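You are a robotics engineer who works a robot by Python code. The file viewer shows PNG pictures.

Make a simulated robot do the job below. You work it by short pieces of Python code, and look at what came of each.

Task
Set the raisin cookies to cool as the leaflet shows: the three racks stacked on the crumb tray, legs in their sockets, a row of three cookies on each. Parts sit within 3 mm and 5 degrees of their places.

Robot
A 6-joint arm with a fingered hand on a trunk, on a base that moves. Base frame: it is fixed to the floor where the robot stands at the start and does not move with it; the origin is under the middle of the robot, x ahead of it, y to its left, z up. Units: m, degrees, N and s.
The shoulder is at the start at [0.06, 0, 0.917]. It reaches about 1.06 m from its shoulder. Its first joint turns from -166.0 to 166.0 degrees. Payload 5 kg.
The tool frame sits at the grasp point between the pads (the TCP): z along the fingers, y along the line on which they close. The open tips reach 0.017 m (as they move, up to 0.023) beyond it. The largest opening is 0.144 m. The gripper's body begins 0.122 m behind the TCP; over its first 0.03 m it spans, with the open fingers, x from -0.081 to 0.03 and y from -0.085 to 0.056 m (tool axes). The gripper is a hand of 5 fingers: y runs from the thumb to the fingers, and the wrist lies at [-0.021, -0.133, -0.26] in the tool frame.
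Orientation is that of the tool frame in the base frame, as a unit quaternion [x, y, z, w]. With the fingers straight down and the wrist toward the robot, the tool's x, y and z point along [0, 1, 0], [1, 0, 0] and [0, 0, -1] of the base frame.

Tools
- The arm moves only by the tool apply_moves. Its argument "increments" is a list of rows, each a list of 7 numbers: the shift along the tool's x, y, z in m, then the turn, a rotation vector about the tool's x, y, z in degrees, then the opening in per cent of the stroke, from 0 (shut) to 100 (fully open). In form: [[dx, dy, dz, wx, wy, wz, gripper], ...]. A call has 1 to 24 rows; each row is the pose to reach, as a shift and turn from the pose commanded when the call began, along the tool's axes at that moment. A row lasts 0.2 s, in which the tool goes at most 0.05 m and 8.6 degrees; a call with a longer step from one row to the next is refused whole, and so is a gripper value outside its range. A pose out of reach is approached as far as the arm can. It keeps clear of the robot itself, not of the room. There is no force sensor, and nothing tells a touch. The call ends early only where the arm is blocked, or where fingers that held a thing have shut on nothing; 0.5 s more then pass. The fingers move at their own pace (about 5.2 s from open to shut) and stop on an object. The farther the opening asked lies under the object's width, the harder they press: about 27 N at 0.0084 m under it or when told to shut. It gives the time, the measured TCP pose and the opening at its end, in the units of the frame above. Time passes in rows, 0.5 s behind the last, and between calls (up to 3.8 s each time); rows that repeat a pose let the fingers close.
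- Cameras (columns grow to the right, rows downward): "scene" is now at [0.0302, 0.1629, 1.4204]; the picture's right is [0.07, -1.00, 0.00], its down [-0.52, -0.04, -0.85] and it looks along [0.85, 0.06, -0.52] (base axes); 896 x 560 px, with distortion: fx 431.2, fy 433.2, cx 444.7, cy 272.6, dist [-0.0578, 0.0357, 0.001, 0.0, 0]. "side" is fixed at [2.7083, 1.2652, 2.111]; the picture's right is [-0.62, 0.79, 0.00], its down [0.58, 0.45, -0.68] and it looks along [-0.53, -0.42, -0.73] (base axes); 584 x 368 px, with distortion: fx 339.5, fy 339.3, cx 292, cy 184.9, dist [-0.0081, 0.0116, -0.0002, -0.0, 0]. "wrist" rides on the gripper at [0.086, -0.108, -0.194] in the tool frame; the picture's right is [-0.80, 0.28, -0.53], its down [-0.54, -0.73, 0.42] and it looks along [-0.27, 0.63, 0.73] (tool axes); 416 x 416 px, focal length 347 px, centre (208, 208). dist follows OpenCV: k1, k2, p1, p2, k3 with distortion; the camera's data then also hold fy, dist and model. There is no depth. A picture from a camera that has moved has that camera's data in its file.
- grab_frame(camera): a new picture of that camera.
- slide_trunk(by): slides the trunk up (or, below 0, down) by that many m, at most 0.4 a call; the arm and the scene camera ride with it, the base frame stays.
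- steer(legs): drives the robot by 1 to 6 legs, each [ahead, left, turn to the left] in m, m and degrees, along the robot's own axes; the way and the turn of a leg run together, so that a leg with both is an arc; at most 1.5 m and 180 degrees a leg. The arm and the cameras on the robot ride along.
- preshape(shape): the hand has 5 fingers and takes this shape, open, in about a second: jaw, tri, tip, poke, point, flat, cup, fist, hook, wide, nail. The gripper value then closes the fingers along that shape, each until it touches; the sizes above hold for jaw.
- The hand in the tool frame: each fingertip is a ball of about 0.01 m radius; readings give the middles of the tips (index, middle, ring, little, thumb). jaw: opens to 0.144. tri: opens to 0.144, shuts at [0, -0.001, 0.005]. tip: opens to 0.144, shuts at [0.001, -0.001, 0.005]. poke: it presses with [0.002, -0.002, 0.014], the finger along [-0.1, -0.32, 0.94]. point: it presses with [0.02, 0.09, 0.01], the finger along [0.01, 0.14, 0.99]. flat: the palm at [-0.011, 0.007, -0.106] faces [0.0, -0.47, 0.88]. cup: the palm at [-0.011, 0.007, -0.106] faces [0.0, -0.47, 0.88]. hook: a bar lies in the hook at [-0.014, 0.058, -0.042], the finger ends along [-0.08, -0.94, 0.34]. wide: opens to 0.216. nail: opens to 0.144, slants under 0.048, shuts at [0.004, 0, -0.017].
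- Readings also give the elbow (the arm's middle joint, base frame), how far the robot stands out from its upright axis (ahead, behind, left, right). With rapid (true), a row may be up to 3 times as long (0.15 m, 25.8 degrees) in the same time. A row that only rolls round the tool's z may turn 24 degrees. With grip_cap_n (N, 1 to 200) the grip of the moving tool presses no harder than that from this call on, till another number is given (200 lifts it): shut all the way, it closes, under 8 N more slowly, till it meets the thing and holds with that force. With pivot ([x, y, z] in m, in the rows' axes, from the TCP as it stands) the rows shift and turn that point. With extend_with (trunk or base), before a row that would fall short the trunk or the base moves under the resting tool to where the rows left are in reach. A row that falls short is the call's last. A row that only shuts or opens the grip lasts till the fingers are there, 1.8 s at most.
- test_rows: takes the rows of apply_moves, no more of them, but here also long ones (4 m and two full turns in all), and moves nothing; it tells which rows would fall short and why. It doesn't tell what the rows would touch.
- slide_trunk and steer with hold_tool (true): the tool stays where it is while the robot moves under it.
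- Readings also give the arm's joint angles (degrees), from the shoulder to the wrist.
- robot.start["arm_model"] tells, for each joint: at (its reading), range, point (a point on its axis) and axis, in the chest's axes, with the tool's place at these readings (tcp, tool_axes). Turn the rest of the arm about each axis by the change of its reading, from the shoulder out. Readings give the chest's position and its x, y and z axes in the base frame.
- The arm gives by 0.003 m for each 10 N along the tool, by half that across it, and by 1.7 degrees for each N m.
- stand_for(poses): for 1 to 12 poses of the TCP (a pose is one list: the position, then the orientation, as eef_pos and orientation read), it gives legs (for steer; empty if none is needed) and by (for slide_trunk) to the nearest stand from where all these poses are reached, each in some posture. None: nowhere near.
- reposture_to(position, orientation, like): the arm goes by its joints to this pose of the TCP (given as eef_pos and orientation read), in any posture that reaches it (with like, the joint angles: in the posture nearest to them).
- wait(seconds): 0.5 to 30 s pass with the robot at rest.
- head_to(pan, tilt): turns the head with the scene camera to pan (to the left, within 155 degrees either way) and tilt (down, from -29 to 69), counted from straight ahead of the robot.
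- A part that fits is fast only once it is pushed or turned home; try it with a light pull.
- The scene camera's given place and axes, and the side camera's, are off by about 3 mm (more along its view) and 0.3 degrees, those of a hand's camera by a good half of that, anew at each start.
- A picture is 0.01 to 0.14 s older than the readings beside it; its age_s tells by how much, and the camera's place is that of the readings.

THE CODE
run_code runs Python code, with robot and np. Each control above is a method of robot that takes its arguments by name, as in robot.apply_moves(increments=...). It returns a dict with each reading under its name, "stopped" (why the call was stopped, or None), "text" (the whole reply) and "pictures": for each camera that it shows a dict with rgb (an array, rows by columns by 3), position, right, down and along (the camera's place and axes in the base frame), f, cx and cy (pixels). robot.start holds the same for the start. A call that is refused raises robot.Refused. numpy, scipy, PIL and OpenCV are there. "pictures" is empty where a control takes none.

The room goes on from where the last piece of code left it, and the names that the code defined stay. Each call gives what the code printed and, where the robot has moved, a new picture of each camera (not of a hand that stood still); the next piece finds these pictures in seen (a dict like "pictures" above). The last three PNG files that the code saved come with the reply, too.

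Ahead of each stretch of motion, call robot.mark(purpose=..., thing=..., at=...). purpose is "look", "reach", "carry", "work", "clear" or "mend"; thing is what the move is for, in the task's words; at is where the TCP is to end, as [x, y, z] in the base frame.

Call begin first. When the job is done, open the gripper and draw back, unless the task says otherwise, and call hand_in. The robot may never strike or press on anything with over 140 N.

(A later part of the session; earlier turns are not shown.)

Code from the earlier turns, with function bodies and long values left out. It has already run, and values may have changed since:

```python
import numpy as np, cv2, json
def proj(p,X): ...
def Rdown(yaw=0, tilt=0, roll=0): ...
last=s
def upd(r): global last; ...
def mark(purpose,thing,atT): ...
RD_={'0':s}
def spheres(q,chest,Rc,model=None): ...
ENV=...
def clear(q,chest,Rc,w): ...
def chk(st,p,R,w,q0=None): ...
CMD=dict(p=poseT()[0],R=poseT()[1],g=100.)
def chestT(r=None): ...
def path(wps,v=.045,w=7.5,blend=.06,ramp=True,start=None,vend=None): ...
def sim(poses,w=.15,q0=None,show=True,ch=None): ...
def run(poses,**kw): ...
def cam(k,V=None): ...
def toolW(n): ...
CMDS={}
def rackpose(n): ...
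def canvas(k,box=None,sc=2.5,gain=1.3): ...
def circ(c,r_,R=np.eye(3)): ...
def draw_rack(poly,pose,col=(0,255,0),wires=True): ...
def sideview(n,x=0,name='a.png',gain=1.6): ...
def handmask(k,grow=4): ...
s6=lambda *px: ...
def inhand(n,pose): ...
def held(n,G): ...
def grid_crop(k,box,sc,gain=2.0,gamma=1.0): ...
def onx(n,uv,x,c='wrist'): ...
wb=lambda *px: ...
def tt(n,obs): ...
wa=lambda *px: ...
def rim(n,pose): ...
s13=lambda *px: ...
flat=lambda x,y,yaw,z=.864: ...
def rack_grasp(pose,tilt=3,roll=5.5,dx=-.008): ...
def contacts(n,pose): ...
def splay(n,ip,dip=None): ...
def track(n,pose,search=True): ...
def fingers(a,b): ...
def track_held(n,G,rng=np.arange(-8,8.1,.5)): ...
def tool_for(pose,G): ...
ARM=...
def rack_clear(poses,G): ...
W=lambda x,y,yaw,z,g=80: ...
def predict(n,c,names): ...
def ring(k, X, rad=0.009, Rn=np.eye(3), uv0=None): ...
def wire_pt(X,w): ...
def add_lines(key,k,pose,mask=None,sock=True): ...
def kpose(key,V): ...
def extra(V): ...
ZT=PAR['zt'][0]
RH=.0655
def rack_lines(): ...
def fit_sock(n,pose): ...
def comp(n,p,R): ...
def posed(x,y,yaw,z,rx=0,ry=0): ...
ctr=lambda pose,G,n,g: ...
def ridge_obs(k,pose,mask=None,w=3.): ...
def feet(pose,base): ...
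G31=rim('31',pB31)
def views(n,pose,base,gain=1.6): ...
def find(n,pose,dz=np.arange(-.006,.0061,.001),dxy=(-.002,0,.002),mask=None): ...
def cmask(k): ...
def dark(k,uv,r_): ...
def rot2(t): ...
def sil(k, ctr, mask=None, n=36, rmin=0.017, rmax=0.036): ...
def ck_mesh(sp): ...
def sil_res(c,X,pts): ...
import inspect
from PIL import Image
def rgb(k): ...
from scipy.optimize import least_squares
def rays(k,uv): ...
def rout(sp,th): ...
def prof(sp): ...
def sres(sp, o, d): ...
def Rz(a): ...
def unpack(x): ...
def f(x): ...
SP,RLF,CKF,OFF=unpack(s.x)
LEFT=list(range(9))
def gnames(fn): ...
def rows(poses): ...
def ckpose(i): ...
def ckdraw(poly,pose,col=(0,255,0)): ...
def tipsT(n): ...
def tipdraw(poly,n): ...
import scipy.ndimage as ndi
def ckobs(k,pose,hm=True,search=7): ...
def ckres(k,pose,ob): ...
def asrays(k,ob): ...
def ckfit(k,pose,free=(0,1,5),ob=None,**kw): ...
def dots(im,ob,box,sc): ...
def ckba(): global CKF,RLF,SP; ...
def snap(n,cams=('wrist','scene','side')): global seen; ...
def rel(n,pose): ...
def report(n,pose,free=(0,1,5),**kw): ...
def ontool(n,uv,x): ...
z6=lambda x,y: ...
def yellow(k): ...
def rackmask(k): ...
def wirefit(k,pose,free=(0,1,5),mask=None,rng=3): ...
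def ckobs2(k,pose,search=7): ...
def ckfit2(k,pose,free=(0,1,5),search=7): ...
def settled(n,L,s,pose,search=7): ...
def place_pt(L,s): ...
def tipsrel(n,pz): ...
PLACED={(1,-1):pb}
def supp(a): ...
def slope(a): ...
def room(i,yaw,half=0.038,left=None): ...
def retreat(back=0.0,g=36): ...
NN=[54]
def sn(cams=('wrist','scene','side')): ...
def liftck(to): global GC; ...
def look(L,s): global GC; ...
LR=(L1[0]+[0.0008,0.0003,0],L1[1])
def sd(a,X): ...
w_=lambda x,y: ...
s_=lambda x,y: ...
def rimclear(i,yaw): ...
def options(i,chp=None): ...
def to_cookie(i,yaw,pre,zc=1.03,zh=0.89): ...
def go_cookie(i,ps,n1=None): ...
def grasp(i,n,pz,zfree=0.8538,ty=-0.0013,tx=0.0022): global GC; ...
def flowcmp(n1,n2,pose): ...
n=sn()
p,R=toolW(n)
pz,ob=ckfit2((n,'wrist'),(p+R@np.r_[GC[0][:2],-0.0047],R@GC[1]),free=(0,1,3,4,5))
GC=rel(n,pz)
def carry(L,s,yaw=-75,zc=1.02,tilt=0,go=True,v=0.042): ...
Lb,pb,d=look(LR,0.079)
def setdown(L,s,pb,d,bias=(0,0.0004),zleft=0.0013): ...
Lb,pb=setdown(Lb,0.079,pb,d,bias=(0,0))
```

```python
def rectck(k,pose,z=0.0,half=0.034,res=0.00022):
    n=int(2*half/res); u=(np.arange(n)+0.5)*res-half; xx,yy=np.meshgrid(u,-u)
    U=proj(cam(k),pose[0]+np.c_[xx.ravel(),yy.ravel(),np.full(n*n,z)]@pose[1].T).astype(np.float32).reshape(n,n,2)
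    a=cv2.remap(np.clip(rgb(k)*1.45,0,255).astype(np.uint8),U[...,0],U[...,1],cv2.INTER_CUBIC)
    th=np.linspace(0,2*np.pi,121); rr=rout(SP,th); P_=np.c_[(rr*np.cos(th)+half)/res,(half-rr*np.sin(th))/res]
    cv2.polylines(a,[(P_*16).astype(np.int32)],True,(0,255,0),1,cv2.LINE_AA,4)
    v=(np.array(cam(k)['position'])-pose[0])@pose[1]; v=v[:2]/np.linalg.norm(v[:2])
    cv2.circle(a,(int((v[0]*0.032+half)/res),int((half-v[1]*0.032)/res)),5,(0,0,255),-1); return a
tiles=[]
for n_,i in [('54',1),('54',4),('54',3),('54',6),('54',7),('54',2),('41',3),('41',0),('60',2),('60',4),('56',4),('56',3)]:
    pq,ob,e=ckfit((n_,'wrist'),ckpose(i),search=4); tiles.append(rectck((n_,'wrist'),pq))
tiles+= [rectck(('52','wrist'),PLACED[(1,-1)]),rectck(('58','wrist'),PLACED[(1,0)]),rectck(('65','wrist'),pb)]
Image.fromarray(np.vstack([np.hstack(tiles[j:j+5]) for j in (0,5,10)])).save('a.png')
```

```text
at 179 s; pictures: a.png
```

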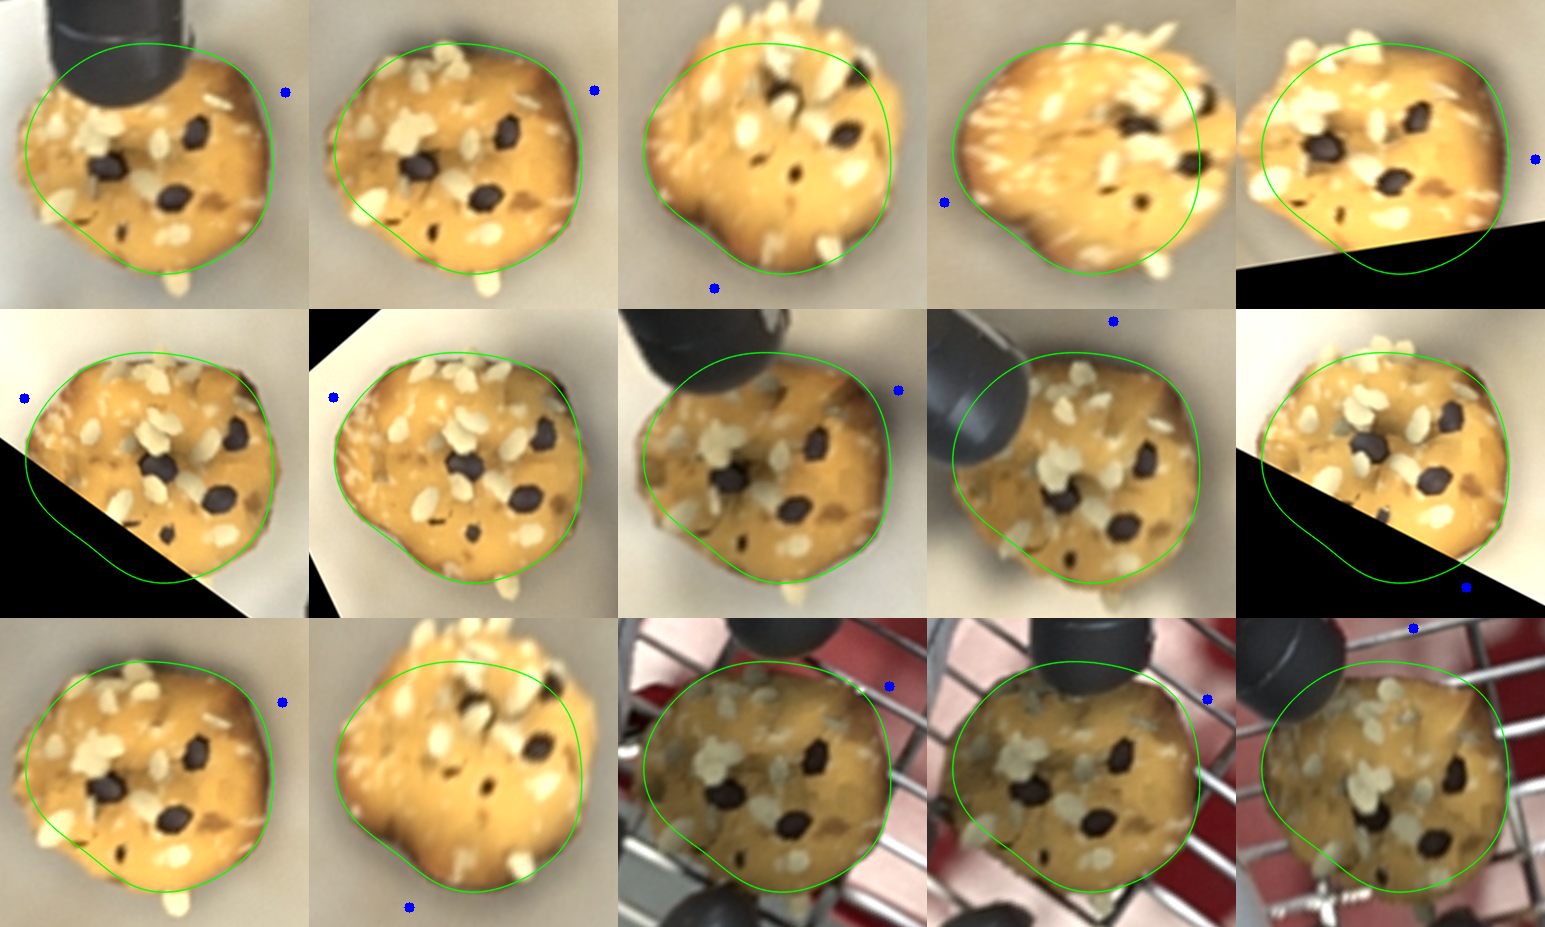

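```python
PLACED[(1,1)]=pb
an=np.radians([0,15,30,45,55,65,75,90,105,120,135,150,165,180,195,210,225,240,255,270,285,300,315,330,345,360])
dr=np.array([-.7,-.3,0,.6,.2,-1.3,-2.3,-2.9,-2.3,-.8,0,-.3,-.2,-.1,0,-.2,-.8,0,.2,-.3,-.3,0,0,0,-.3,-.7])*1e-3
t2=np.linspace(0,2*np.pi,360,endpoint=False); r2=rout(SP,t2)+np.interp(t2,an,dr); OUT=np.c_[r2*np.cos(t2),r2*np.sin(t2)]
sh0=np.array([2*np.mean(r2*np.cos(t2)),2*np.mean(r2*np.sin(t2))]); print(sh0*1e3); OUT=OUT-sh0
t3=np.arctan2(OUT[:,1],OUT[:,0]); NH=8; nsp=3+2*(NH-1)
A_=np.c_[np.ones(360),np.array([fn(j*t3) for j in range(2,NH+1) for fn in (np.cos,np.sin)]).T]
co=np.linalg.lstsq(A_,np.linalg.norm(OUT,axis=1),rcond=None)[0]; SP=np.r_[co[0],SP[1],SP[2],co[1:]]; print(SP*1e3)
RLF=RLF-np.r_[sh0,0]
for i in range(9): CKF[i,:2]+=(Rz(CKF[i,2])@np.r_[sh0,0])[:2]
for q in PLACED: PLACED[q]=(PLACED[q][0]+PLACED[q][1]@np.r_[sh0,0],PLACED[q][1])
for a in range(0,180,10): print(a,np.round(supp(a),1),np.round(slope(a)))
def ytr(R):
    s=least_squares(lambda x:(Rdown(*x)-R).ravel(),[np.degrees(np.arctan2(R[1,1],R[0,1])),0,0]); return np.round(s.x,1)
for n_ in map(str,range(5,33)):
    c_=CMDS[n_]; cp,cR=(c_['p'],c_['R']) if isinstance(c_,dict) else c_[:2]; p,R=toolW(n_)
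    print(n_,RD_[n_]['t'],RD_[n_].get('shape'),'cmd',np.round(cp,4),ytr(cR),(c_['g'] if isinstance(c_,dict) else c_[2:]),'off',np.round((p-cp)*1e3,1),'w',RD_[n_]['grip_width'],np.round(np.array(RD_[n_]['fingertips'])*1e3).astype(int).tolist())
print(G31)
```

```text
[ 0.0422 -0.593 ]
[25.5162 -0.1288 12.4207  1.4845 -0.9268 -1.0514  1.0867 -0.2238 -0.002  -0.5523 -0.5767  0.0657  0.0602  0.0501 -0.0582 -0.0235  0.0118]
0 [-3.4  1.1 53.7] [-3. -4.]
10 [ 3.7  3.5 53.6] [  4. -13.]
20 [ 3.3  5.4 53.5] [  9. -21.]
30 [ 2.9  7.6 52.9] [  8. -22.]
40 [ 1.   9.1 51.8] [  0. -14.]
50 [-1.9  9.4 50.1] [-11.   2.]
60 [-4.7 -6.1 50.2] [-19.  12.]
70 [-6.5 -3.3 50. ] [-20.  13.]
80 [-10.8  -2.1  49. ] [-11.   9.]
90 [ 8.1 -1.8 47.9] [3. 4.]
100 [ 8.  -1.  49.5] [14.  3.]
110 [ 5.5 -2.  50.9] [17.  4.]
120 [ 5.6 -1.7 52.3] [14.  5.]
130 [ 2.  -1.8 53.3] [10.  4.]
140 [ 1.9 -0.9 53.8] [7. 2.]
150 [ 3.3  0.5 54.4] [ 5. -3.]
160 [ 2.4  2.7 54.6] [ 5. -6.]
170 [ 0.9  3.6 54.4] [ 2. -7.]
5 23.6 wide cmd [0.6566 1.8511 0.981 ] [92.  6. -0.] () off [-1.1  0.7  0.4] w 0.1736 [[8, 96, -5], [-16, 96, -4], [-39, 97, -9], [-61, 94, -36], [0, -97, -6]]
6 26.4 wide cmd [0.6566 1.8511 0.928 ] [92.  3.  0.] () off [-0.3  4.3 13.4] w 0.1368 [[9, 82, 5], [-16, 86, 3], [-39, 78, 0], [-60, 76, -24], [0, -66, 6]]
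7 27.9 wide cmd [0.634  1.8687 0.958 ] [92.  3. -0.] () off [0.7 0.2 0.6] w 0.1707 [[8, 97, -4], [-15, 97, -4], [-39, 97, -10], [-58, 86, -31], [0, -96, -4]]
8 29.1 wide cmd [0.6335 1.8625 0.9268] [90.2  3.  -0. ] () off [0.1 0.4 1.1] w 0.1643 [[9, 90, -1], [-15, 92, -1], [-39, 93, -6], [-61, 87, -31], [0, -93, -3]]
9 30.4 wide cmd [0.6335 1.8625 0.9268] [90.2  3.  -0. ] () off [ 0.7 -0.1  2.5] w 0.1429 [[9, 82, 5], [-15, 79, 6], [-39, 80, 1], [-61, 77, -24], [-1, -82, 3]]
10 31.3 wide cmd [0.6335 1.8625 0.9668] [90.2  3.  -0. ] () off [0.  1.1 0.6] w 0.1304 [[9, 72, 7], [-14, 73, 6], [-40, 75, 0], [-61, 76, -25], [0, -67, 6]]
11 33.5 wide cmd [0.636  1.8404 0.922 ] [88.9  0.   0. ] () off [ 1.1 -0.1  1.2] w 0.1707 [[10, 95, -4], [-15, 97, -3], [-39, 97, -8], [-59, 90, -34], [0, -95, -5]]
12 35.1 wide cmd [0.636  1.8404 0.922 ] [88.9  0.   0. ] () off [-0.7 -0.7  1.5] w 0.138 [[9, 82, 4], [-15, 77, 6], [-39, 80, 0], [-60, 73, -23], [0, -84, 2]]
13 36.3 wide cmd [0.636  1.8404 0.947 ] [88.9  0.   0. ] () off [0.3 0.1 3.8] w 0.129 [[8, 65, 9], [-16, 66, 6], [-39, 74, 1], [-60, 71, -22], [-1, -54, 8]]
14 39.1 wide cmd [0.633  1.8147 0.955 ] [88.3  2.   0. ] () off [-0.1  0.9  0.5] w 0.1879 [[8, 103, -11], [-16, 104, -10], [-39, 104, -15], [-62, 97, -39], [-1, -106, -10]]
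15 42.1 wide cmd [0.6321 1.8101 0.92  ] [88.4  3.   0. ] () off [ 0.5 -0.5 -0.4] w 0.1523 [[7, 98, -7], [-16, 75, 4], [-39, 90, -3], [-61, 80, -26], [-1, -82, 2]]
16 46.9 wide cmd [0.6319 1.7913 0.9395] [88.1  3.   5.5] () off [-0.5  1.1  1.7] w 0.1625 [[8, 86, 1], [-16, 93, -1], [-38, 92, -4], [-60, 89, -32], [0, -83, 0]]
17 51.1 wide cmd [0.6322 1.7997 0.9217] [88.1  3.   5.5] () off [1.3 1.  2.1] w 0.1451 [[10, 87, 2], [-15, 81, 7], [-38, 85, -1], [-61, 78, -24], [0, -83, 3]]
18 55.6 hook cmd [0.622 1.845 0.995] [88.4 15.   0. ] () off [0.9 0.2 2.1] w 0.0398 [[11, 47, -23], [-14, 55, -14], [-40, 48, -21], [-67, 34, -39], [70, 70, -61]]
19 58.4 jaw cmd [0.6328 1.7967 0.956 ] [88.4 -1.5  3. ] () off [2.5 0.1 2.2] w 0.1307 [[8, 76, 6], [-16, 75, 6], [-40, 76, 0], [-61, 75, -24], [0, -77, 4]]
20 60.0 jaw cmd [0.6328 1.7967 0.9245] [88.4 -1.5  3. ] () off [ 1.2  2.1 10.9] w 0.129 [[10, 78, 5], [-15, 80, 4], [-40, 76, 0], [-61, 75, -24], [0, -75, 4]]
21 61.4 jaw cmd [0.6328 1.7967 0.9415] [88.4 -1.5  3. ] () off [0.  0.6 1.2] w 0.1352 [[9, 80, 5], [-16, 79, 6], [-38, 78, 0], [-61, 76, -25], [0, -81, 3]]
22 63.6 jaw cmd [0.6328 1.7987 0.9225] [88.5 -3.   3. ] () off [ 0.8 -0.8  4.7] w 0.1376 [[9, 83, 4], [-16, 81, 5], [-39, 82, 0], [-60, 71, -23], [1, -83, 4]]
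23 64.4 jaw cmd [0.6328 1.7987 0.9295] [88.5 -3.   3. ] () off [-0.9 -0.1 -0.2] w 0.1374 [[9, 82, 4], [-16, 81, 6], [-39, 82, 0], [-60, 71, -23], [1, -83, 4]]
24 65.5 jaw cmd [0.6328 1.7987 0.9375] [88.5 -3.   3. ] () off [-0.5 -1.  -0.3] w 0.1374 [[8, 82, 5], [-16, 81, 6], [-39, 82, 0], [-60, 71, -23], [1, -83, 4]]
25 67.5 jaw cmd [0.6328 1.7987 0.9185] [88.5 -0.3  4. ] () off [ 1.7 -0.6  6.4] w 0.1422 [[7, 83, 4], [-16, 80, 5], [-40, 81, 0], [-60, 71, -23], [0, -84, 2]]
26 68.9 jaw cmd [0.6328 1.7987 0.9305] [88.5 -0.3  4. ] () off [ 1.2 -0.5  0.9] w 0.1376 [[7, 83, 4], [-17, 80, 6], [-40, 81, 0], [-60, 71, -23], [2, -82, 3]]
27 70.0 jaw cmd [0.6328 1.7987 0.9475] [88.5 -0.3  4. ] () off [ 0.8 -0.1  1.4] w 0.1364 [[9, 82, 4], [-15, 79, 6], [-40, 81, 0], [-60, 71, -23], [0, -82, 3]]
28 71.7 jaw cmd [0.672  1.8384 0.9503] [79.7 -1.5  8.6] () off [ 0.  -0.3  1. ] w 0.1363 [[9, 82, 4], [-15, 79, 6], [-40, 81, 0], [-60, 71, -23], [0, -82, 3]]
29 81.7 jaw cmd [0.7471 0.9836 1.037 ] [ 0.1 -1.7  9.6] () off [-1.1 -0.7  0.5] w 0.1366 [[8, 81, 6], [-16, 80, 5], [-39, 81, 0], [-61, 74, -23], [-1, -82, 3]]
30 83.1 jaw cmd [0.7439 0.952  0.9532] [ 0.1 -2.  15.5] () off [-0.4  1.6  1.2] w 0.1367 [[8, 81, 6], [-16, 80, 5], [-39, 81, 0], [-61, 74, -23], [-1, -82, 3]]
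31 84.2 jaw cmd [0.7444 0.9489 0.9371] [-0.  -1.  15.1] () off [-1.8  0.3  2. ] w 0.1367 [[8, 81, 6], [-16, 80, 5], [-39, 81, 0], [-61, 74, -23], [1, -82, 4]]
32 86.7 jaw cmd [0.7524 0.9689 1.0121] [-0.  0.  0.] () off [-0.7  0.4  1.9] w 0.1369 [[9, 82, 4], [-16, 82, 6], [-40, 83, 0], [-60, 75, -25], [1, -84, 3]]
(array([-0.0242, -0.0021,  0.0636]), array([[-0.0064,  0.9683,  0.2497],
       [ 0.9992, -0.0037,  0.0401],
       [ 0.0397,  0.2497, -0.9675]]))
at 179 s; pictures: none, as the robot has not moved
```

```python
from scipy.spatial import ConvexHull
def cksil(poly,k,pose,col=(0,255,0)):
    th=np.linspace(0,2*np.pi,60,endpoint=False); zs,ss=prof(SP); rr=rout(SP,th)
    X=pose[0]+np.vstack([np.c_[rr*s*np.cos(th),rr*s*np.sin(th),np.full(60,z)] for z,s in zip(zs,ss)])@pose[1].T
    v=ConvexHull(proj(cam(k),X)).vertices; poly(X[np.r_[v,v[0]]],col)
k=('65','wrist'); im,poly=canvas(k,(160,120,330,330),6,1.6)
for j in (-1,0,1): cksil(poly,k,(place_pt(Lb,j*0.079),PLACED[(1,j)][1]))
Image.fromarray(im).save('a.png')
PA=rackpose('A'); print(PA)
for n_ in ('53','59'):
    PA2=wirefit((n_,'wrist'),PA,rng=4); print(PA2[0],np.degrees(np.arctan2(PA2[1][1,0],PA2[1][0,0])))
im,poly=canvas(('59','wrist'),(0,0,416,416),2.4,1.5); draw_rack(poly,PA2); Image.fromarray(im).save('b.png')
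for roll in (4,7):
  for tilt in (-0.3,1):
    print(roll,tilt,chk(chestT()[0],np.array([0.7573,1.3346,0.9235]),Rdown(-1.6,tilt,roll),0.15,q0=np.array([20,20,0,110,40,20,-60.])))
print(chk(chestT()[0],toolW('31')[0],toolW('31')[1],0.15,q0=np.array([50,50,0,60,20,70,-80.])))
```

```text
(array([0.7573, 1.3266, 0.8612]), array([[ 0.9996,  0.0276,  0.    ],
       [-0.0276,  0.9996, -0.    ],
       [-0.    ,  0.    ,  1.    ]]))
('53', 'wrist') wirefit [ 1.33 -1.2  -0.08] score 1.038 194
[0.7588 1.3254 0.8612] -1.6595817683906957
('59', 'wrist') wirefit [ 0.65 -1.11 -0.1 ] score 1.061 377
[0.7581 1.3255 0.8612] -1.6780228164304114
4 -0.3 (array([  28.,   23.,    0.,  119.,   73.,   22., -103.]), 0.0, [(0.008, 'pressleaf', 31), (0.034, 'gus2', 111)])
4 1 (array([ 28.,  24.,   0., 119.,  67.,  22., -96.]), 0.0, [(0.01, 'pressleaf', 31), (0.034, 'gus2', 111)])
7 -0.3 (array([  29.,   24.,    0.,  118.,   70.,   26., -101.]), 0.0, [(0.006, 'pressleaf', 31), (0.034, 'gus2', 111)])
7 1 (array([ 29.,  25.,   0., 117.,  65.,  26., -96.]), 0.0, [(0.008, 'pressleaf', 31), (0.034, 'gus2', 111)])
(array([ 59.,  73.,   0.,  31.,  17.,  85., -91.]), 0.0, [(0.01, 'towerleaf', 54), (0.034, 'gus1', 111)])
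at 179 s; pictures: a.png, b.png
```

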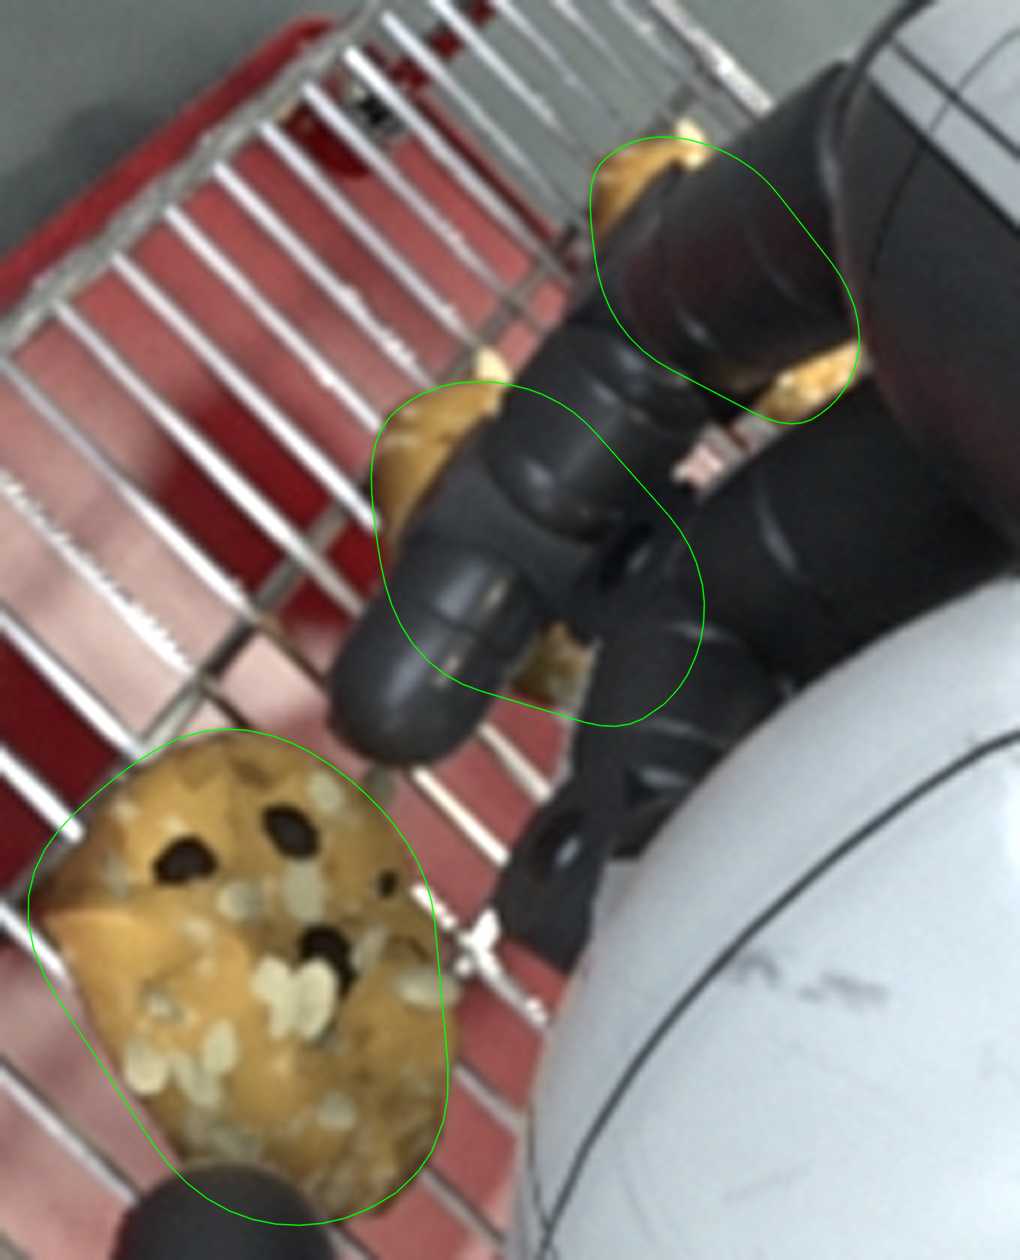

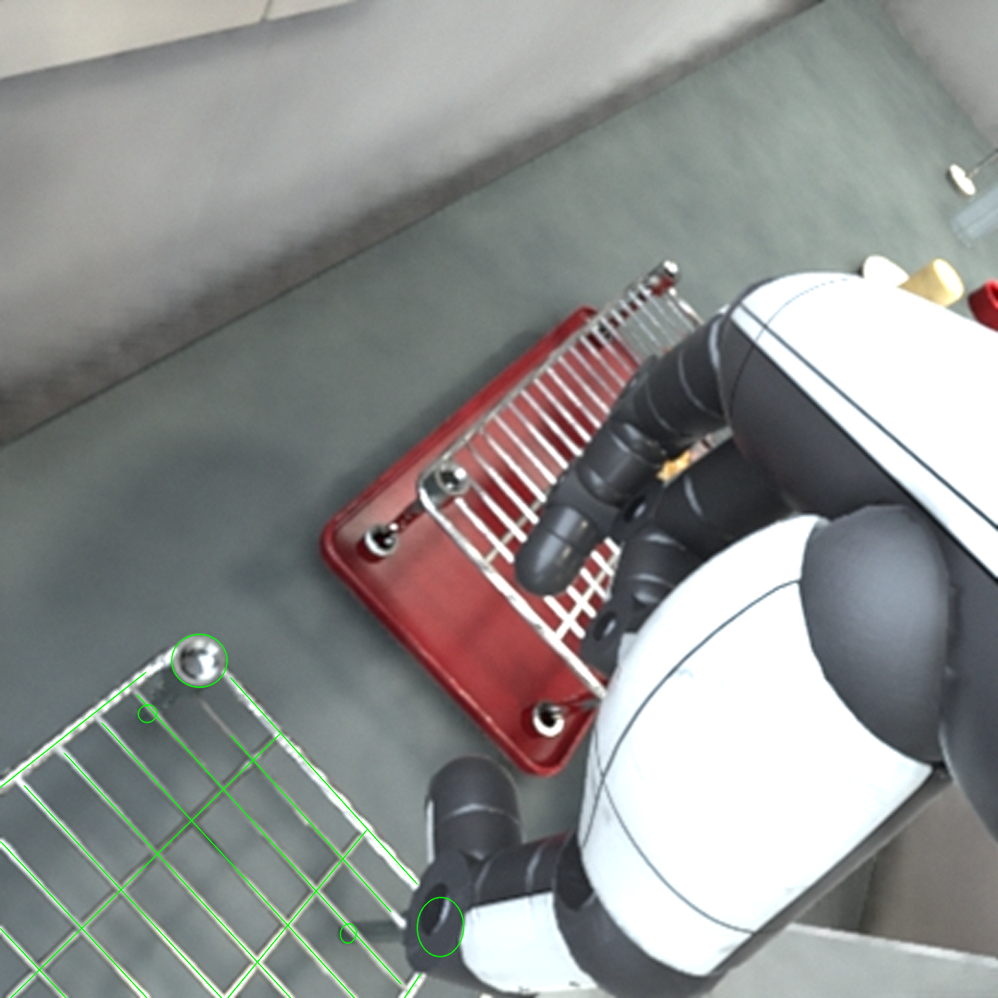

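```python
for bx_,by_ in [(0.16,1.51),(0.16,1.6),(0.16,1.35),(0.16,1.2),(0.16,1.05),(0.03,1.51),(0.0,1.35),(0.03,1.7)]:
    print(bx_,by_,chk(np.array([bx_,by_,1.176]),np.array([0.758,1.334,0.9245]),Rdown(-1.6,0,4),0.15))
print(len(ARM),ARM[31],ARM[54],ARM[20],ARM[111])
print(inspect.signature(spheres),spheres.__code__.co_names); print(ENV.keys()); print(ENV['pressleaf'] if not isinstance(ENV['pressleaf'],np.ndarray) else ENV['pressleaf'].shape)
print([(j,a[0],np.round(a[-1],3)) for j,a in enumerate(ARM) if j<70])
```

```text
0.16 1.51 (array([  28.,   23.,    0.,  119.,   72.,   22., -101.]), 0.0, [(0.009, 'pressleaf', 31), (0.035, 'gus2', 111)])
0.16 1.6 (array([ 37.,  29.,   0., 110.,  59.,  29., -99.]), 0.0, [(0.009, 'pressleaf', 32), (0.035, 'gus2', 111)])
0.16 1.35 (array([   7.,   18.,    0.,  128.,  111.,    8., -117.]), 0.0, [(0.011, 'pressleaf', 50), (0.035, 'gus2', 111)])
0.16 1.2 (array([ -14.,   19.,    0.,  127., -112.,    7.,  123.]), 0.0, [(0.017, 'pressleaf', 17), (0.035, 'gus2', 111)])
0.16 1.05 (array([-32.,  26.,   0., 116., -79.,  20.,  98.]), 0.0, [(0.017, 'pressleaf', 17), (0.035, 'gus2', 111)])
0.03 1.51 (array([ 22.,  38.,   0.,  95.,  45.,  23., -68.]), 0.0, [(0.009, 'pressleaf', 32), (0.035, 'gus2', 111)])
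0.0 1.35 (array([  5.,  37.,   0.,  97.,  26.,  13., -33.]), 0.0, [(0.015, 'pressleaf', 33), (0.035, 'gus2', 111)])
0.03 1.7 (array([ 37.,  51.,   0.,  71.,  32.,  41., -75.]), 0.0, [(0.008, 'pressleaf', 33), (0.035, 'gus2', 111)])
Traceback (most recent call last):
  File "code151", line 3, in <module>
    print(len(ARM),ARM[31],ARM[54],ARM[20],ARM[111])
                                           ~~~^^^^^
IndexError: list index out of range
at 179 s; pictures: none, as the robot has not moved
```

```python
for a in ARM: print(a)
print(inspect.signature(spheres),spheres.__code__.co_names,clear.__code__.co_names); print(ENV.keys()); print(np.shape(ENV['pressleaf']))
S_=spheres(np.array([28.,23,0,119,72,22,-101]),0.15); print([np.shape(s) for s in S_])
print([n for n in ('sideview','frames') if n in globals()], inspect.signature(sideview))
```

```text
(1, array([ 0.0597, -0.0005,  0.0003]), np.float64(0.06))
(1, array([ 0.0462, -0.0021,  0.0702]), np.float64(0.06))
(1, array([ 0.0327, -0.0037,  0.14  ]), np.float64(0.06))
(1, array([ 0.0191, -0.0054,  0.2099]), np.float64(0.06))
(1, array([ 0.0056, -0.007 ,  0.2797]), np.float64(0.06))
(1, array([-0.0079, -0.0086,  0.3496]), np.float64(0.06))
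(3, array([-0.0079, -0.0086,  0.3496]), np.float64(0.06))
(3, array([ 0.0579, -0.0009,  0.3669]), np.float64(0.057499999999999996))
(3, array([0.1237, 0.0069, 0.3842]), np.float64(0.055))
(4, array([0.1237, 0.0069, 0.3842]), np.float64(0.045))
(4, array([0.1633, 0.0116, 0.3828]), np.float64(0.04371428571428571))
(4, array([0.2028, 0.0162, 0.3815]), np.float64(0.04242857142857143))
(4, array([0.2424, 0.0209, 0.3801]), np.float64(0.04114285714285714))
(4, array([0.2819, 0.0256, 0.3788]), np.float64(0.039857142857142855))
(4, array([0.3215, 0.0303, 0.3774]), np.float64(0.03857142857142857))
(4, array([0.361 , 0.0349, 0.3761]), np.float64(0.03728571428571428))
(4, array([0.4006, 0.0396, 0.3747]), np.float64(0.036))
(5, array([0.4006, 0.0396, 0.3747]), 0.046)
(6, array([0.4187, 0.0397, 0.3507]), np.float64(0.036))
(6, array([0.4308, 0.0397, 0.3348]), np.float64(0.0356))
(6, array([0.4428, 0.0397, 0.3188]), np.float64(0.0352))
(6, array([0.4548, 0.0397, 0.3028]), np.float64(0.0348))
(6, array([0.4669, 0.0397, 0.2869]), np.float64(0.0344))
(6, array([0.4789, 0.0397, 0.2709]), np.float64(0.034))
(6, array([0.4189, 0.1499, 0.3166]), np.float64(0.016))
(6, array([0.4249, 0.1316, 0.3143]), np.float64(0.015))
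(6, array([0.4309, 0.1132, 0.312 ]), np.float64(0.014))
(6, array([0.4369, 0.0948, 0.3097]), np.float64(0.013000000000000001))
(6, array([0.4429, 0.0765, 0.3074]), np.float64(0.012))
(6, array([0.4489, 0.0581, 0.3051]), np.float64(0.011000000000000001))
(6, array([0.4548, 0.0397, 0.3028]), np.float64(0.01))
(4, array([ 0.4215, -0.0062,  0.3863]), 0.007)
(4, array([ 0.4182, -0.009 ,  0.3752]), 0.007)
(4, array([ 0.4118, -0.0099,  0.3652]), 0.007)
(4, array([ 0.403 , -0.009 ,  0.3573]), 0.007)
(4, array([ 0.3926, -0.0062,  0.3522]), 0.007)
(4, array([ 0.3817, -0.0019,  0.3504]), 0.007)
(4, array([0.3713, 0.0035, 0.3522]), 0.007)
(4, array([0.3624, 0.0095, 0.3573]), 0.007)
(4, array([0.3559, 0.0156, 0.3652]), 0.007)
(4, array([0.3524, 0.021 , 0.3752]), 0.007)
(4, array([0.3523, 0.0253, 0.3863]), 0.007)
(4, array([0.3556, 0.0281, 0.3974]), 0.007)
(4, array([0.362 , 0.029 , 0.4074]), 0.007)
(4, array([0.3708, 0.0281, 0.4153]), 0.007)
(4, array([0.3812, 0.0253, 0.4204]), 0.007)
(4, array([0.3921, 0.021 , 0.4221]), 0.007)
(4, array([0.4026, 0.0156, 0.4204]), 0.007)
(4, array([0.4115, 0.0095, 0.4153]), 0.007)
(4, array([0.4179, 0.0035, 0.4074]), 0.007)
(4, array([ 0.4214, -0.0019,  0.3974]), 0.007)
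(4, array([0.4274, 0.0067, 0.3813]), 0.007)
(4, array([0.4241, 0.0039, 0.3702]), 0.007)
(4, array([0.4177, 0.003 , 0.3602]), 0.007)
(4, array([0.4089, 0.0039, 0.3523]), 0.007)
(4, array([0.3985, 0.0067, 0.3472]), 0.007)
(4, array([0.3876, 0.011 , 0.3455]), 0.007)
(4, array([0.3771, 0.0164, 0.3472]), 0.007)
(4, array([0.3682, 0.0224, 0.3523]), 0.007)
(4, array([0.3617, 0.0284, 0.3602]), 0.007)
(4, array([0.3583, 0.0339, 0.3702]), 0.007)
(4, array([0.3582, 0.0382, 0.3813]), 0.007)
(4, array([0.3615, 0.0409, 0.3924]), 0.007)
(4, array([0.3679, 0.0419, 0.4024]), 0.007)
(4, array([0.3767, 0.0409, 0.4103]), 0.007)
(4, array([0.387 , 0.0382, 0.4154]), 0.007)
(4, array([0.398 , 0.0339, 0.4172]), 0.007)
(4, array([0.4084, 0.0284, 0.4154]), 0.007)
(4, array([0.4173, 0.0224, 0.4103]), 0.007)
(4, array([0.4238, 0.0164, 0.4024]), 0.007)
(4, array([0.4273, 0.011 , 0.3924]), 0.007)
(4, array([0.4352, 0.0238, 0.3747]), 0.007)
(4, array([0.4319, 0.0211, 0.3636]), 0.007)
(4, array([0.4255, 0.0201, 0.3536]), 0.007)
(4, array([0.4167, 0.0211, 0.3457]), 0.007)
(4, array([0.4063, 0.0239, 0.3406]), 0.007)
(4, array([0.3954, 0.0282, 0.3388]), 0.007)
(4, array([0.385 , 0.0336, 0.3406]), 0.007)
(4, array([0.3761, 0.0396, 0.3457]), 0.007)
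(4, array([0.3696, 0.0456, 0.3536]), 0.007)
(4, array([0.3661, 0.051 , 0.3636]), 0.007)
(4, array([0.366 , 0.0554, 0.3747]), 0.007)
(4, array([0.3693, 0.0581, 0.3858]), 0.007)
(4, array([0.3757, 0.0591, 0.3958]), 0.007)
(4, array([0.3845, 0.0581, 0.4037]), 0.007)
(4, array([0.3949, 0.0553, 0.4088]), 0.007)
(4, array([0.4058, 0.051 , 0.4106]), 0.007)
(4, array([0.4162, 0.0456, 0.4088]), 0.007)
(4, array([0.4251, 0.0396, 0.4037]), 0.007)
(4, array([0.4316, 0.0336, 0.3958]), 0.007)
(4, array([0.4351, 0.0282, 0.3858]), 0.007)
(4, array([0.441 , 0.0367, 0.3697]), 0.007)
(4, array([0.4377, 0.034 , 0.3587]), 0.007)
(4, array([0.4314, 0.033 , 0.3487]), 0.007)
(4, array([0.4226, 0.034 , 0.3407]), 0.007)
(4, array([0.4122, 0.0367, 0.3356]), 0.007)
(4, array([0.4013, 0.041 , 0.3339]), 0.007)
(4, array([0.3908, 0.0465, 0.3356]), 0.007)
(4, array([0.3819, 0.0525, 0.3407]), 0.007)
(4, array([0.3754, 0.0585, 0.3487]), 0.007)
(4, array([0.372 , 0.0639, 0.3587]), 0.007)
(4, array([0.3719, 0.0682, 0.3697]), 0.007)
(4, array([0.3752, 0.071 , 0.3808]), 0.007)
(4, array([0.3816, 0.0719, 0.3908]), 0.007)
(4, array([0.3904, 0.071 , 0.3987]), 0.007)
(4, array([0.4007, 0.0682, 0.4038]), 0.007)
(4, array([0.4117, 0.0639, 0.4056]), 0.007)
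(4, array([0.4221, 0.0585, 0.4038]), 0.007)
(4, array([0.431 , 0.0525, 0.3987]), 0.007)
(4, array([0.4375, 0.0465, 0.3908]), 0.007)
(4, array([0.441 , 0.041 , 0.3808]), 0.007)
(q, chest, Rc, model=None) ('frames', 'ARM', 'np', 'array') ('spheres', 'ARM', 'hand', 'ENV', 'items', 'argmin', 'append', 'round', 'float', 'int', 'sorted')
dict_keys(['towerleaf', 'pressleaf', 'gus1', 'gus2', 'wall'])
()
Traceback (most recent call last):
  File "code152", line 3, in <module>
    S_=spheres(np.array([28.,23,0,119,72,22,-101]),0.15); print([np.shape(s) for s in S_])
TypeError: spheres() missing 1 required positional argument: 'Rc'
at 179 s; pictures: none, as the robot has not moved
```

```python
PA=flat(0.7580,1.3258,-1.65,ZT)
pre=retreat(0.0,37); p,R,g=pre[-1]
ps1=pre+path([(np.r_[p[:2],1.0],R,45),(np.array([0.752,1.05,1.04]),Rdown(-62),55)],start=(p,R,g))
Rg=Rdown(-1.65,0,4.5); pg=PA[0]+[0,0,RH]-Rg@np.array([-0.008,-0.0005,-0.0024]); print(pg)
ps2=path([(np.array([0.762,1.24,1.045]),Rdown(-8,0,3),95.5),(pg+[0.002,-0.005,0.075],Rg,95.5),(pg+[0,0,0.032],Rg,95.5)],start=(ps1[-1][0],ps1[-1][1],100),w=5.5)
sim(ps1+ps2,0.15)
```

```text
[0.7587 1.3339 0.925 ]
0 [0.737 1.02  0.943] [ 38.  37.   0.  93. -61.  32.  72.] 0.0 (0.07, 'towerleaf', 20)
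1 [0.737 1.02  0.947] [ 38.  37.   0.  93. -61.  33.  71.] 0.0 (0.071, 'towerleaf', 20)
2 [0.737 1.02  0.957] [ 38.  36.   0.  92. -59.  33.  69.] 0.0 (0.072, 'towerleaf', 165)
3 [0.737 1.021 0.979] [ 38.  34.   0.  92. -57.  35.  65.] 0.0 (0.071, 'towerleaf', 165)
4 [0.742 1.031 1.006] [ 38.  31.   0.  92. -50.  35.  55.] 0.0 (0.079, 'towerleaf', 165)
5 [0.748 1.043 1.031] [ 38.  28.   0.  92. -43.  34.  44.] 0.0 (0.091, 'towerleaf', 164)
6 [0.752 1.05  1.04 ] [ 38.  27.   0.  92. -39.  34.  38.] 0.0 (0.097, 'towerleaf', 164)
7 [0.753 1.06  1.04 ] [ 38.  26.   0.  94. -36.  32.  34.] 0.0 (0.098, 'towerleaf', 164)
8 [0.753 1.078 1.041] [ 37.  25.   0.  97. -30.  29.  27.] 0.0 (0.098, 'towerleaf', 117)
9 [0.754 1.096 1.041] [ 37.  23.   0.  99. -23.  26.  17.] 0.0 (0.094, 'towerleaf', 117)
10 [0.755 1.115 1.042] [ 37.  21.   0. 101. -14.  24.   7.] 0.0 (0.089, 'towerleaf', 117)
11 [0.756 1.133 1.042] [ 37.  20.   0. 103.  -5.  24.  -5.] 0.0 (0.082, 'pressleaf', 117)
12 [0.757 1.151 1.043] [ 37.  19.   0. 104.   4.  24. -18.] 0.0 (0.075, 'pressleaf', 117)
13 [0.758 1.169 1.043] [ 36.  18.   0. 105.  13.  24. -30.] 0.0 (0.069, 'pressleaf', 117)
14 [0.759 1.188 1.044] [ 36.  17.   0. 106.  20.  26. -41.] 0.0 (0.066, 'pressleaf', 117)
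15 [0.76  1.206 1.044] [ 36.  17.   0. 107.  25.  28. -51.] 0.0 (0.064, 'pressleaf', 117)
16 [0.761 1.225 1.043] [ 35.  16.   0. 108.  30.  31. -59.] 0.0 (0.063, 'pressleaf', 117)
17 [0.761 1.251 1.036] [ 34.  16.   0. 110.  34.  31. -66.] 0.0 (0.064, 'pressleaf', 117)
18 [0.761 1.283 1.023] [ 32.  16.   0. 113.  38.  31. -71.] 0.0 (0.068, 'pressleaf', 117)
19 [0.761 1.313 0.999] [ 29.  16.   0. 116.  45.  28. -77.] 0.0 (0.06, 'gus2', 111)
20 [0.76  1.332 0.976] [ 28.  18.   0. 118.  53.  26. -83.] 0.0 (0.052, 'gus2', 111)
21 [0.759 1.334 0.957] [ 28.  20.   0. 119.  59.  24. -89.] 0.0 (0.04, 'pressleaf', 19)
rows 22 min clear (0.04, 'pressleaf', 19, 21) max joint step 12.5 ik err 0.0 end q [ 28.  20.   0. 119.  59.  24. -89.]
at 179 s; pictures: none, as the robot has not moved
```

```python
mark('clear','raisin cookie',ps1[-1][0]); run(ps1); n1=sn()
mark('reach','rack',pg); upd(robot.preshape(shape='jaw')); CMD['g']=100; n2=sn()
run(ps2,grip_cap_n=6); n=sn(); print(last['fingertips'])
Image.fromarray(np.hstack([canvas((q,'wrist'),(0,0,416,416),2,1.5)[0] for q in (n1,n2)])).save('a.png')
```

```text
t 180.9 at [0.7522 1.0498 1.037 ] err mm [ 0.2 -0.2 -3. ] deg [ 0.07 -0.09  0.03] w 0.0763 q [37.8, 27.8, 0.0, 92.5, -38.7, 32.9, 38.1] chest z 1.1746
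66 tool [0.7532 1.0485 1.0375] off cmd mm [ 1.2 -1.5 -2.5] deg [ 0.14 -0.14  0.03]
67 tool [0.7516 1.0482 1.0364] off cmd mm [-0.4 -1.8 -3.6] deg [ 0.22 -0.13 -0.11]
t 186.5 at [0.7584 1.3332 0.9559] err mm [-0.4 -0.7 -1.1] deg [ 0.08  0.31 -0.14] w 0.1357 q [27.7, 19.9, 0.0, 118.6, 59.7, 24.1, -89.7] chest z 1.1747
68 tool [0.7601 1.3341 0.9555] off cmd mm [ 1.4  0.2 -1.5] deg [ 0.06  0.13 -0.04]
[[0.0088, 0.0789, 0.0057], [-0.0161, 0.079, 0.0058], [-0.0387, 0.0804, 0.0003], [-0.0618, 0.079, -0.0261], [0.0005, -0.0804, 0.0042]]
at 186 s; pictures: scene, wrist, side, a.png
```

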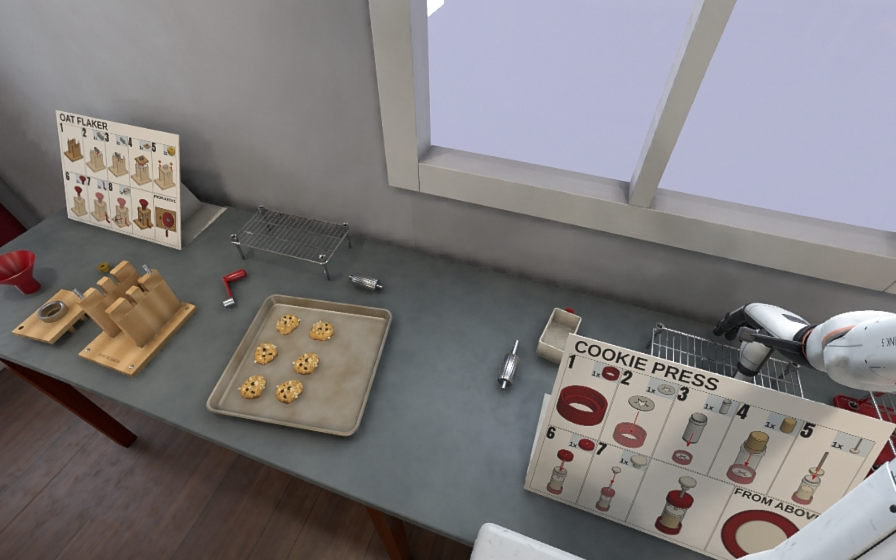

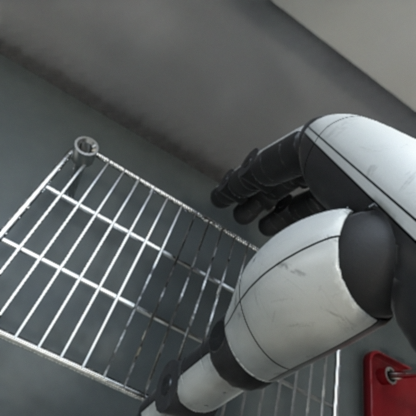

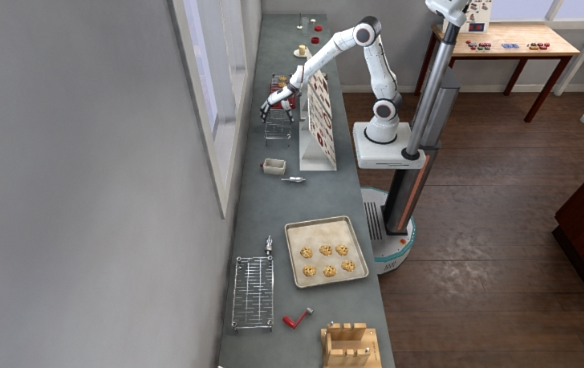

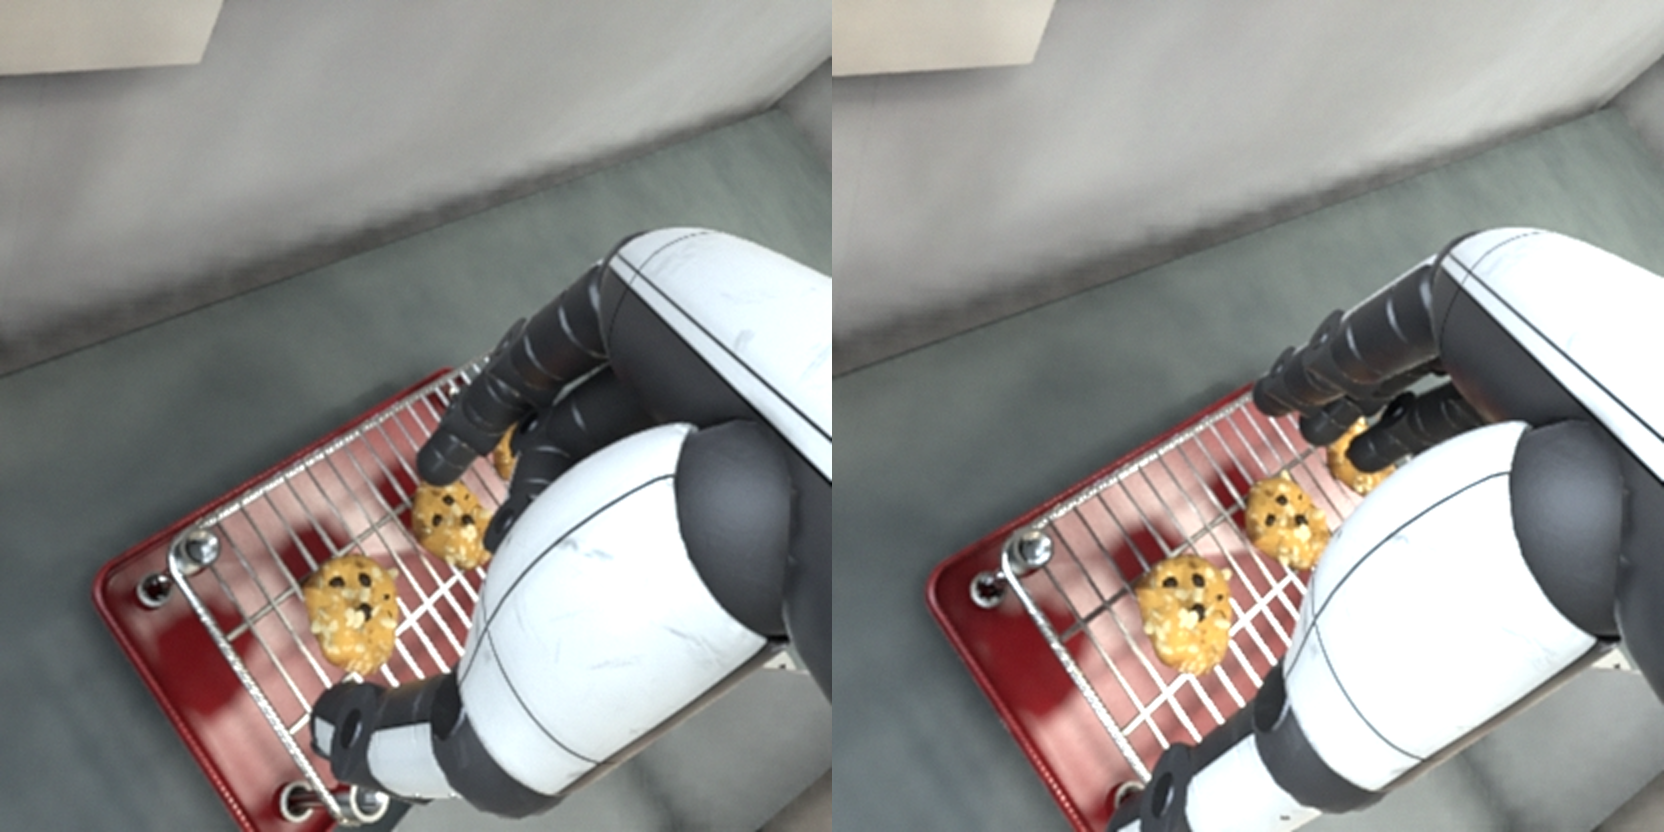

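```python
JAWMASK=np.ones((416,416),np.uint8)
cv2.fillPoly(JAWMASK,[np.array([(300,105),(416,95),(416,350),(340,352),(230,416),(128,416),(150,375),(165,352),(200,332),(222,305),(240,258),(232,228),(203,205),(215,178),(250,140)],np.int32)],0)
def jawmask(k): return (JAWMASK>0)&~ndi.binary_dilation(ndi.binary_fill_holes(ndi.binary_opening(yellow(k)>0.35,iterations=2)),iterations=5)
for q in ('66','67'):
    k=(q,'wrist'); Lq=wirefit(k,LR,free=(0,1,2,5),mask=jawmask(k) if q=='67' else None); print(Lq[0])
    for j in (1,0):
        t=place_pt(Lq,j*0.079); pq,ob=ckfit2(k,(t,PLACED[(1,j)][1]),search=3); print(j,np.round((pq[0]-t)*1e3,1))
k=('68','wrist'); PA2=wirefit(k,PA,mask=jawmask(k)); PA3=wirefit(k,PA2,free=(0,1,2,5),mask=jawmask(k),rng=0)
def deck_in_tool(n,pose):
    p,R=toolW(n); c=R.T@(pose[0]+pose[1]@[0,0,RH]-p); Q=R.T@pose[1]
    print('deck centre in tool',np.round(c*1e3,1),'up',np.round(Q[:,2],3),'long axis',np.round(Q[:,1],3)); return c,Q
for P_ in (PA2,PA3): print(P_[0]); deck_in_tool('68',P_)
im,poly=canvas(k,(0,100,416,416),3,1.5); draw_rack(poly,PA2); Image.fromarray(im).save('a.png')
im,poly=canvas(('68','side'),(255,35,355,135),10,1.0)
chp,chR=chestT(); S_=spheres(np.array(last['joint angles']),chp,chR); c_=cam(('68','side')); Rc_=np.array([c_['right'],c_['down'],c_['along']]).T
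print(type(S_),len(S_))
SS=list(zip(*S_)) if len(S_)==2 else S_
for j,(x,r_) in enumerate(SS):
    if 12<j<24 or 31<=j<51: poly(circ(x,r_,Rc_),(255,0,0))
poly(np.array([[0.597,1.224,1.1235],[0.597,1.646,1.1235]])); Image.fromarray(im).save('b.png')
im,poly=canvas(('68','scene'),(700,280,896,480),5,1.0); c_=cam(('68','scene')); Rc_=np.array([c_['right'],c_['down'],c_['along']]).T
for j,(x,r_) in enumerate(SS):
    if 16<j<24 or 31<=j<51: 
        v=x-c_['position']; v/=np.linalg.norm(v); e1=np.cross(v,[0,0,1]); e1/=np.linalg.norm(e1); poly(circ(x,r_,np.c_[e1,np.cross(v,e1),v]),(255,0,0))
poly(np.linspace([0.597,1.224,1.1235],[0.597,1.646,1.1235],20)); Image.fromarray(im).save('c.png')
```

```text
('66', 'wrist') wirefit [ 1.33 -1.25  0.76  0.28] score 0.825 430
[0.7438 0.9412 0.8699]
('66', 'wrist') cookie [0.7423 1.0197 0.9388] up [0. 0. 1.] n 3 42 rms 0.86 in tool [-23.5  20.5  98.6]
1 [-0.6 -0.   0. ]
('66', 'wrist') cookie [0.7447 0.9403 0.9382] up [0. 0. 1.] n 3 35 rms 1.03 in tool [-58.6  91.7  98.9]
0 [ 0.9 -0.4  0. ]
('67', 'wrist') wirefit [-0.59 -1.43  0.41  0.13] score 1.058 479
[0.7418 0.9411 0.8696]
('67', 'wrist') cookie [0.7401 1.0195 0.9384] up [0. 0. 1.] n 3 42 rms 0.86 in tool [-23.9  20.3  97.8]
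1 [-0.9 -0.1  0. ]
('67', 'wrist') cookie [0.7425 0.9402 0.9379] up [0. 0. 1.] n 3 47 rms 0.89 in tool [-59.   91.5  98. ]
0 [ 0.7 -0.4  0. ]
('68', 'wrist') wirefit [ 1.7  -0.37  0.12] score 1.757 942
('68', 'wrist') wirefit [-0.22  0.05  0.88  0.05] score 1.804 948
[0.7598 1.3254 0.8612]
deck centre in tool [-11.  -0.  28.] up [ 0.079 -0.002 -0.997] long axis [ 0.997 -0.003  0.079]
[0.7596 1.3255 0.8621]
deck centre in tool [-10.9  -0.2  27.1] up [ 0.079 -0.002 -0.997] long axis [ 0.997 -0.004  0.079]
<class 'tuple'> 2
at 186 s; pictures: a.png, b.png, c.png
```

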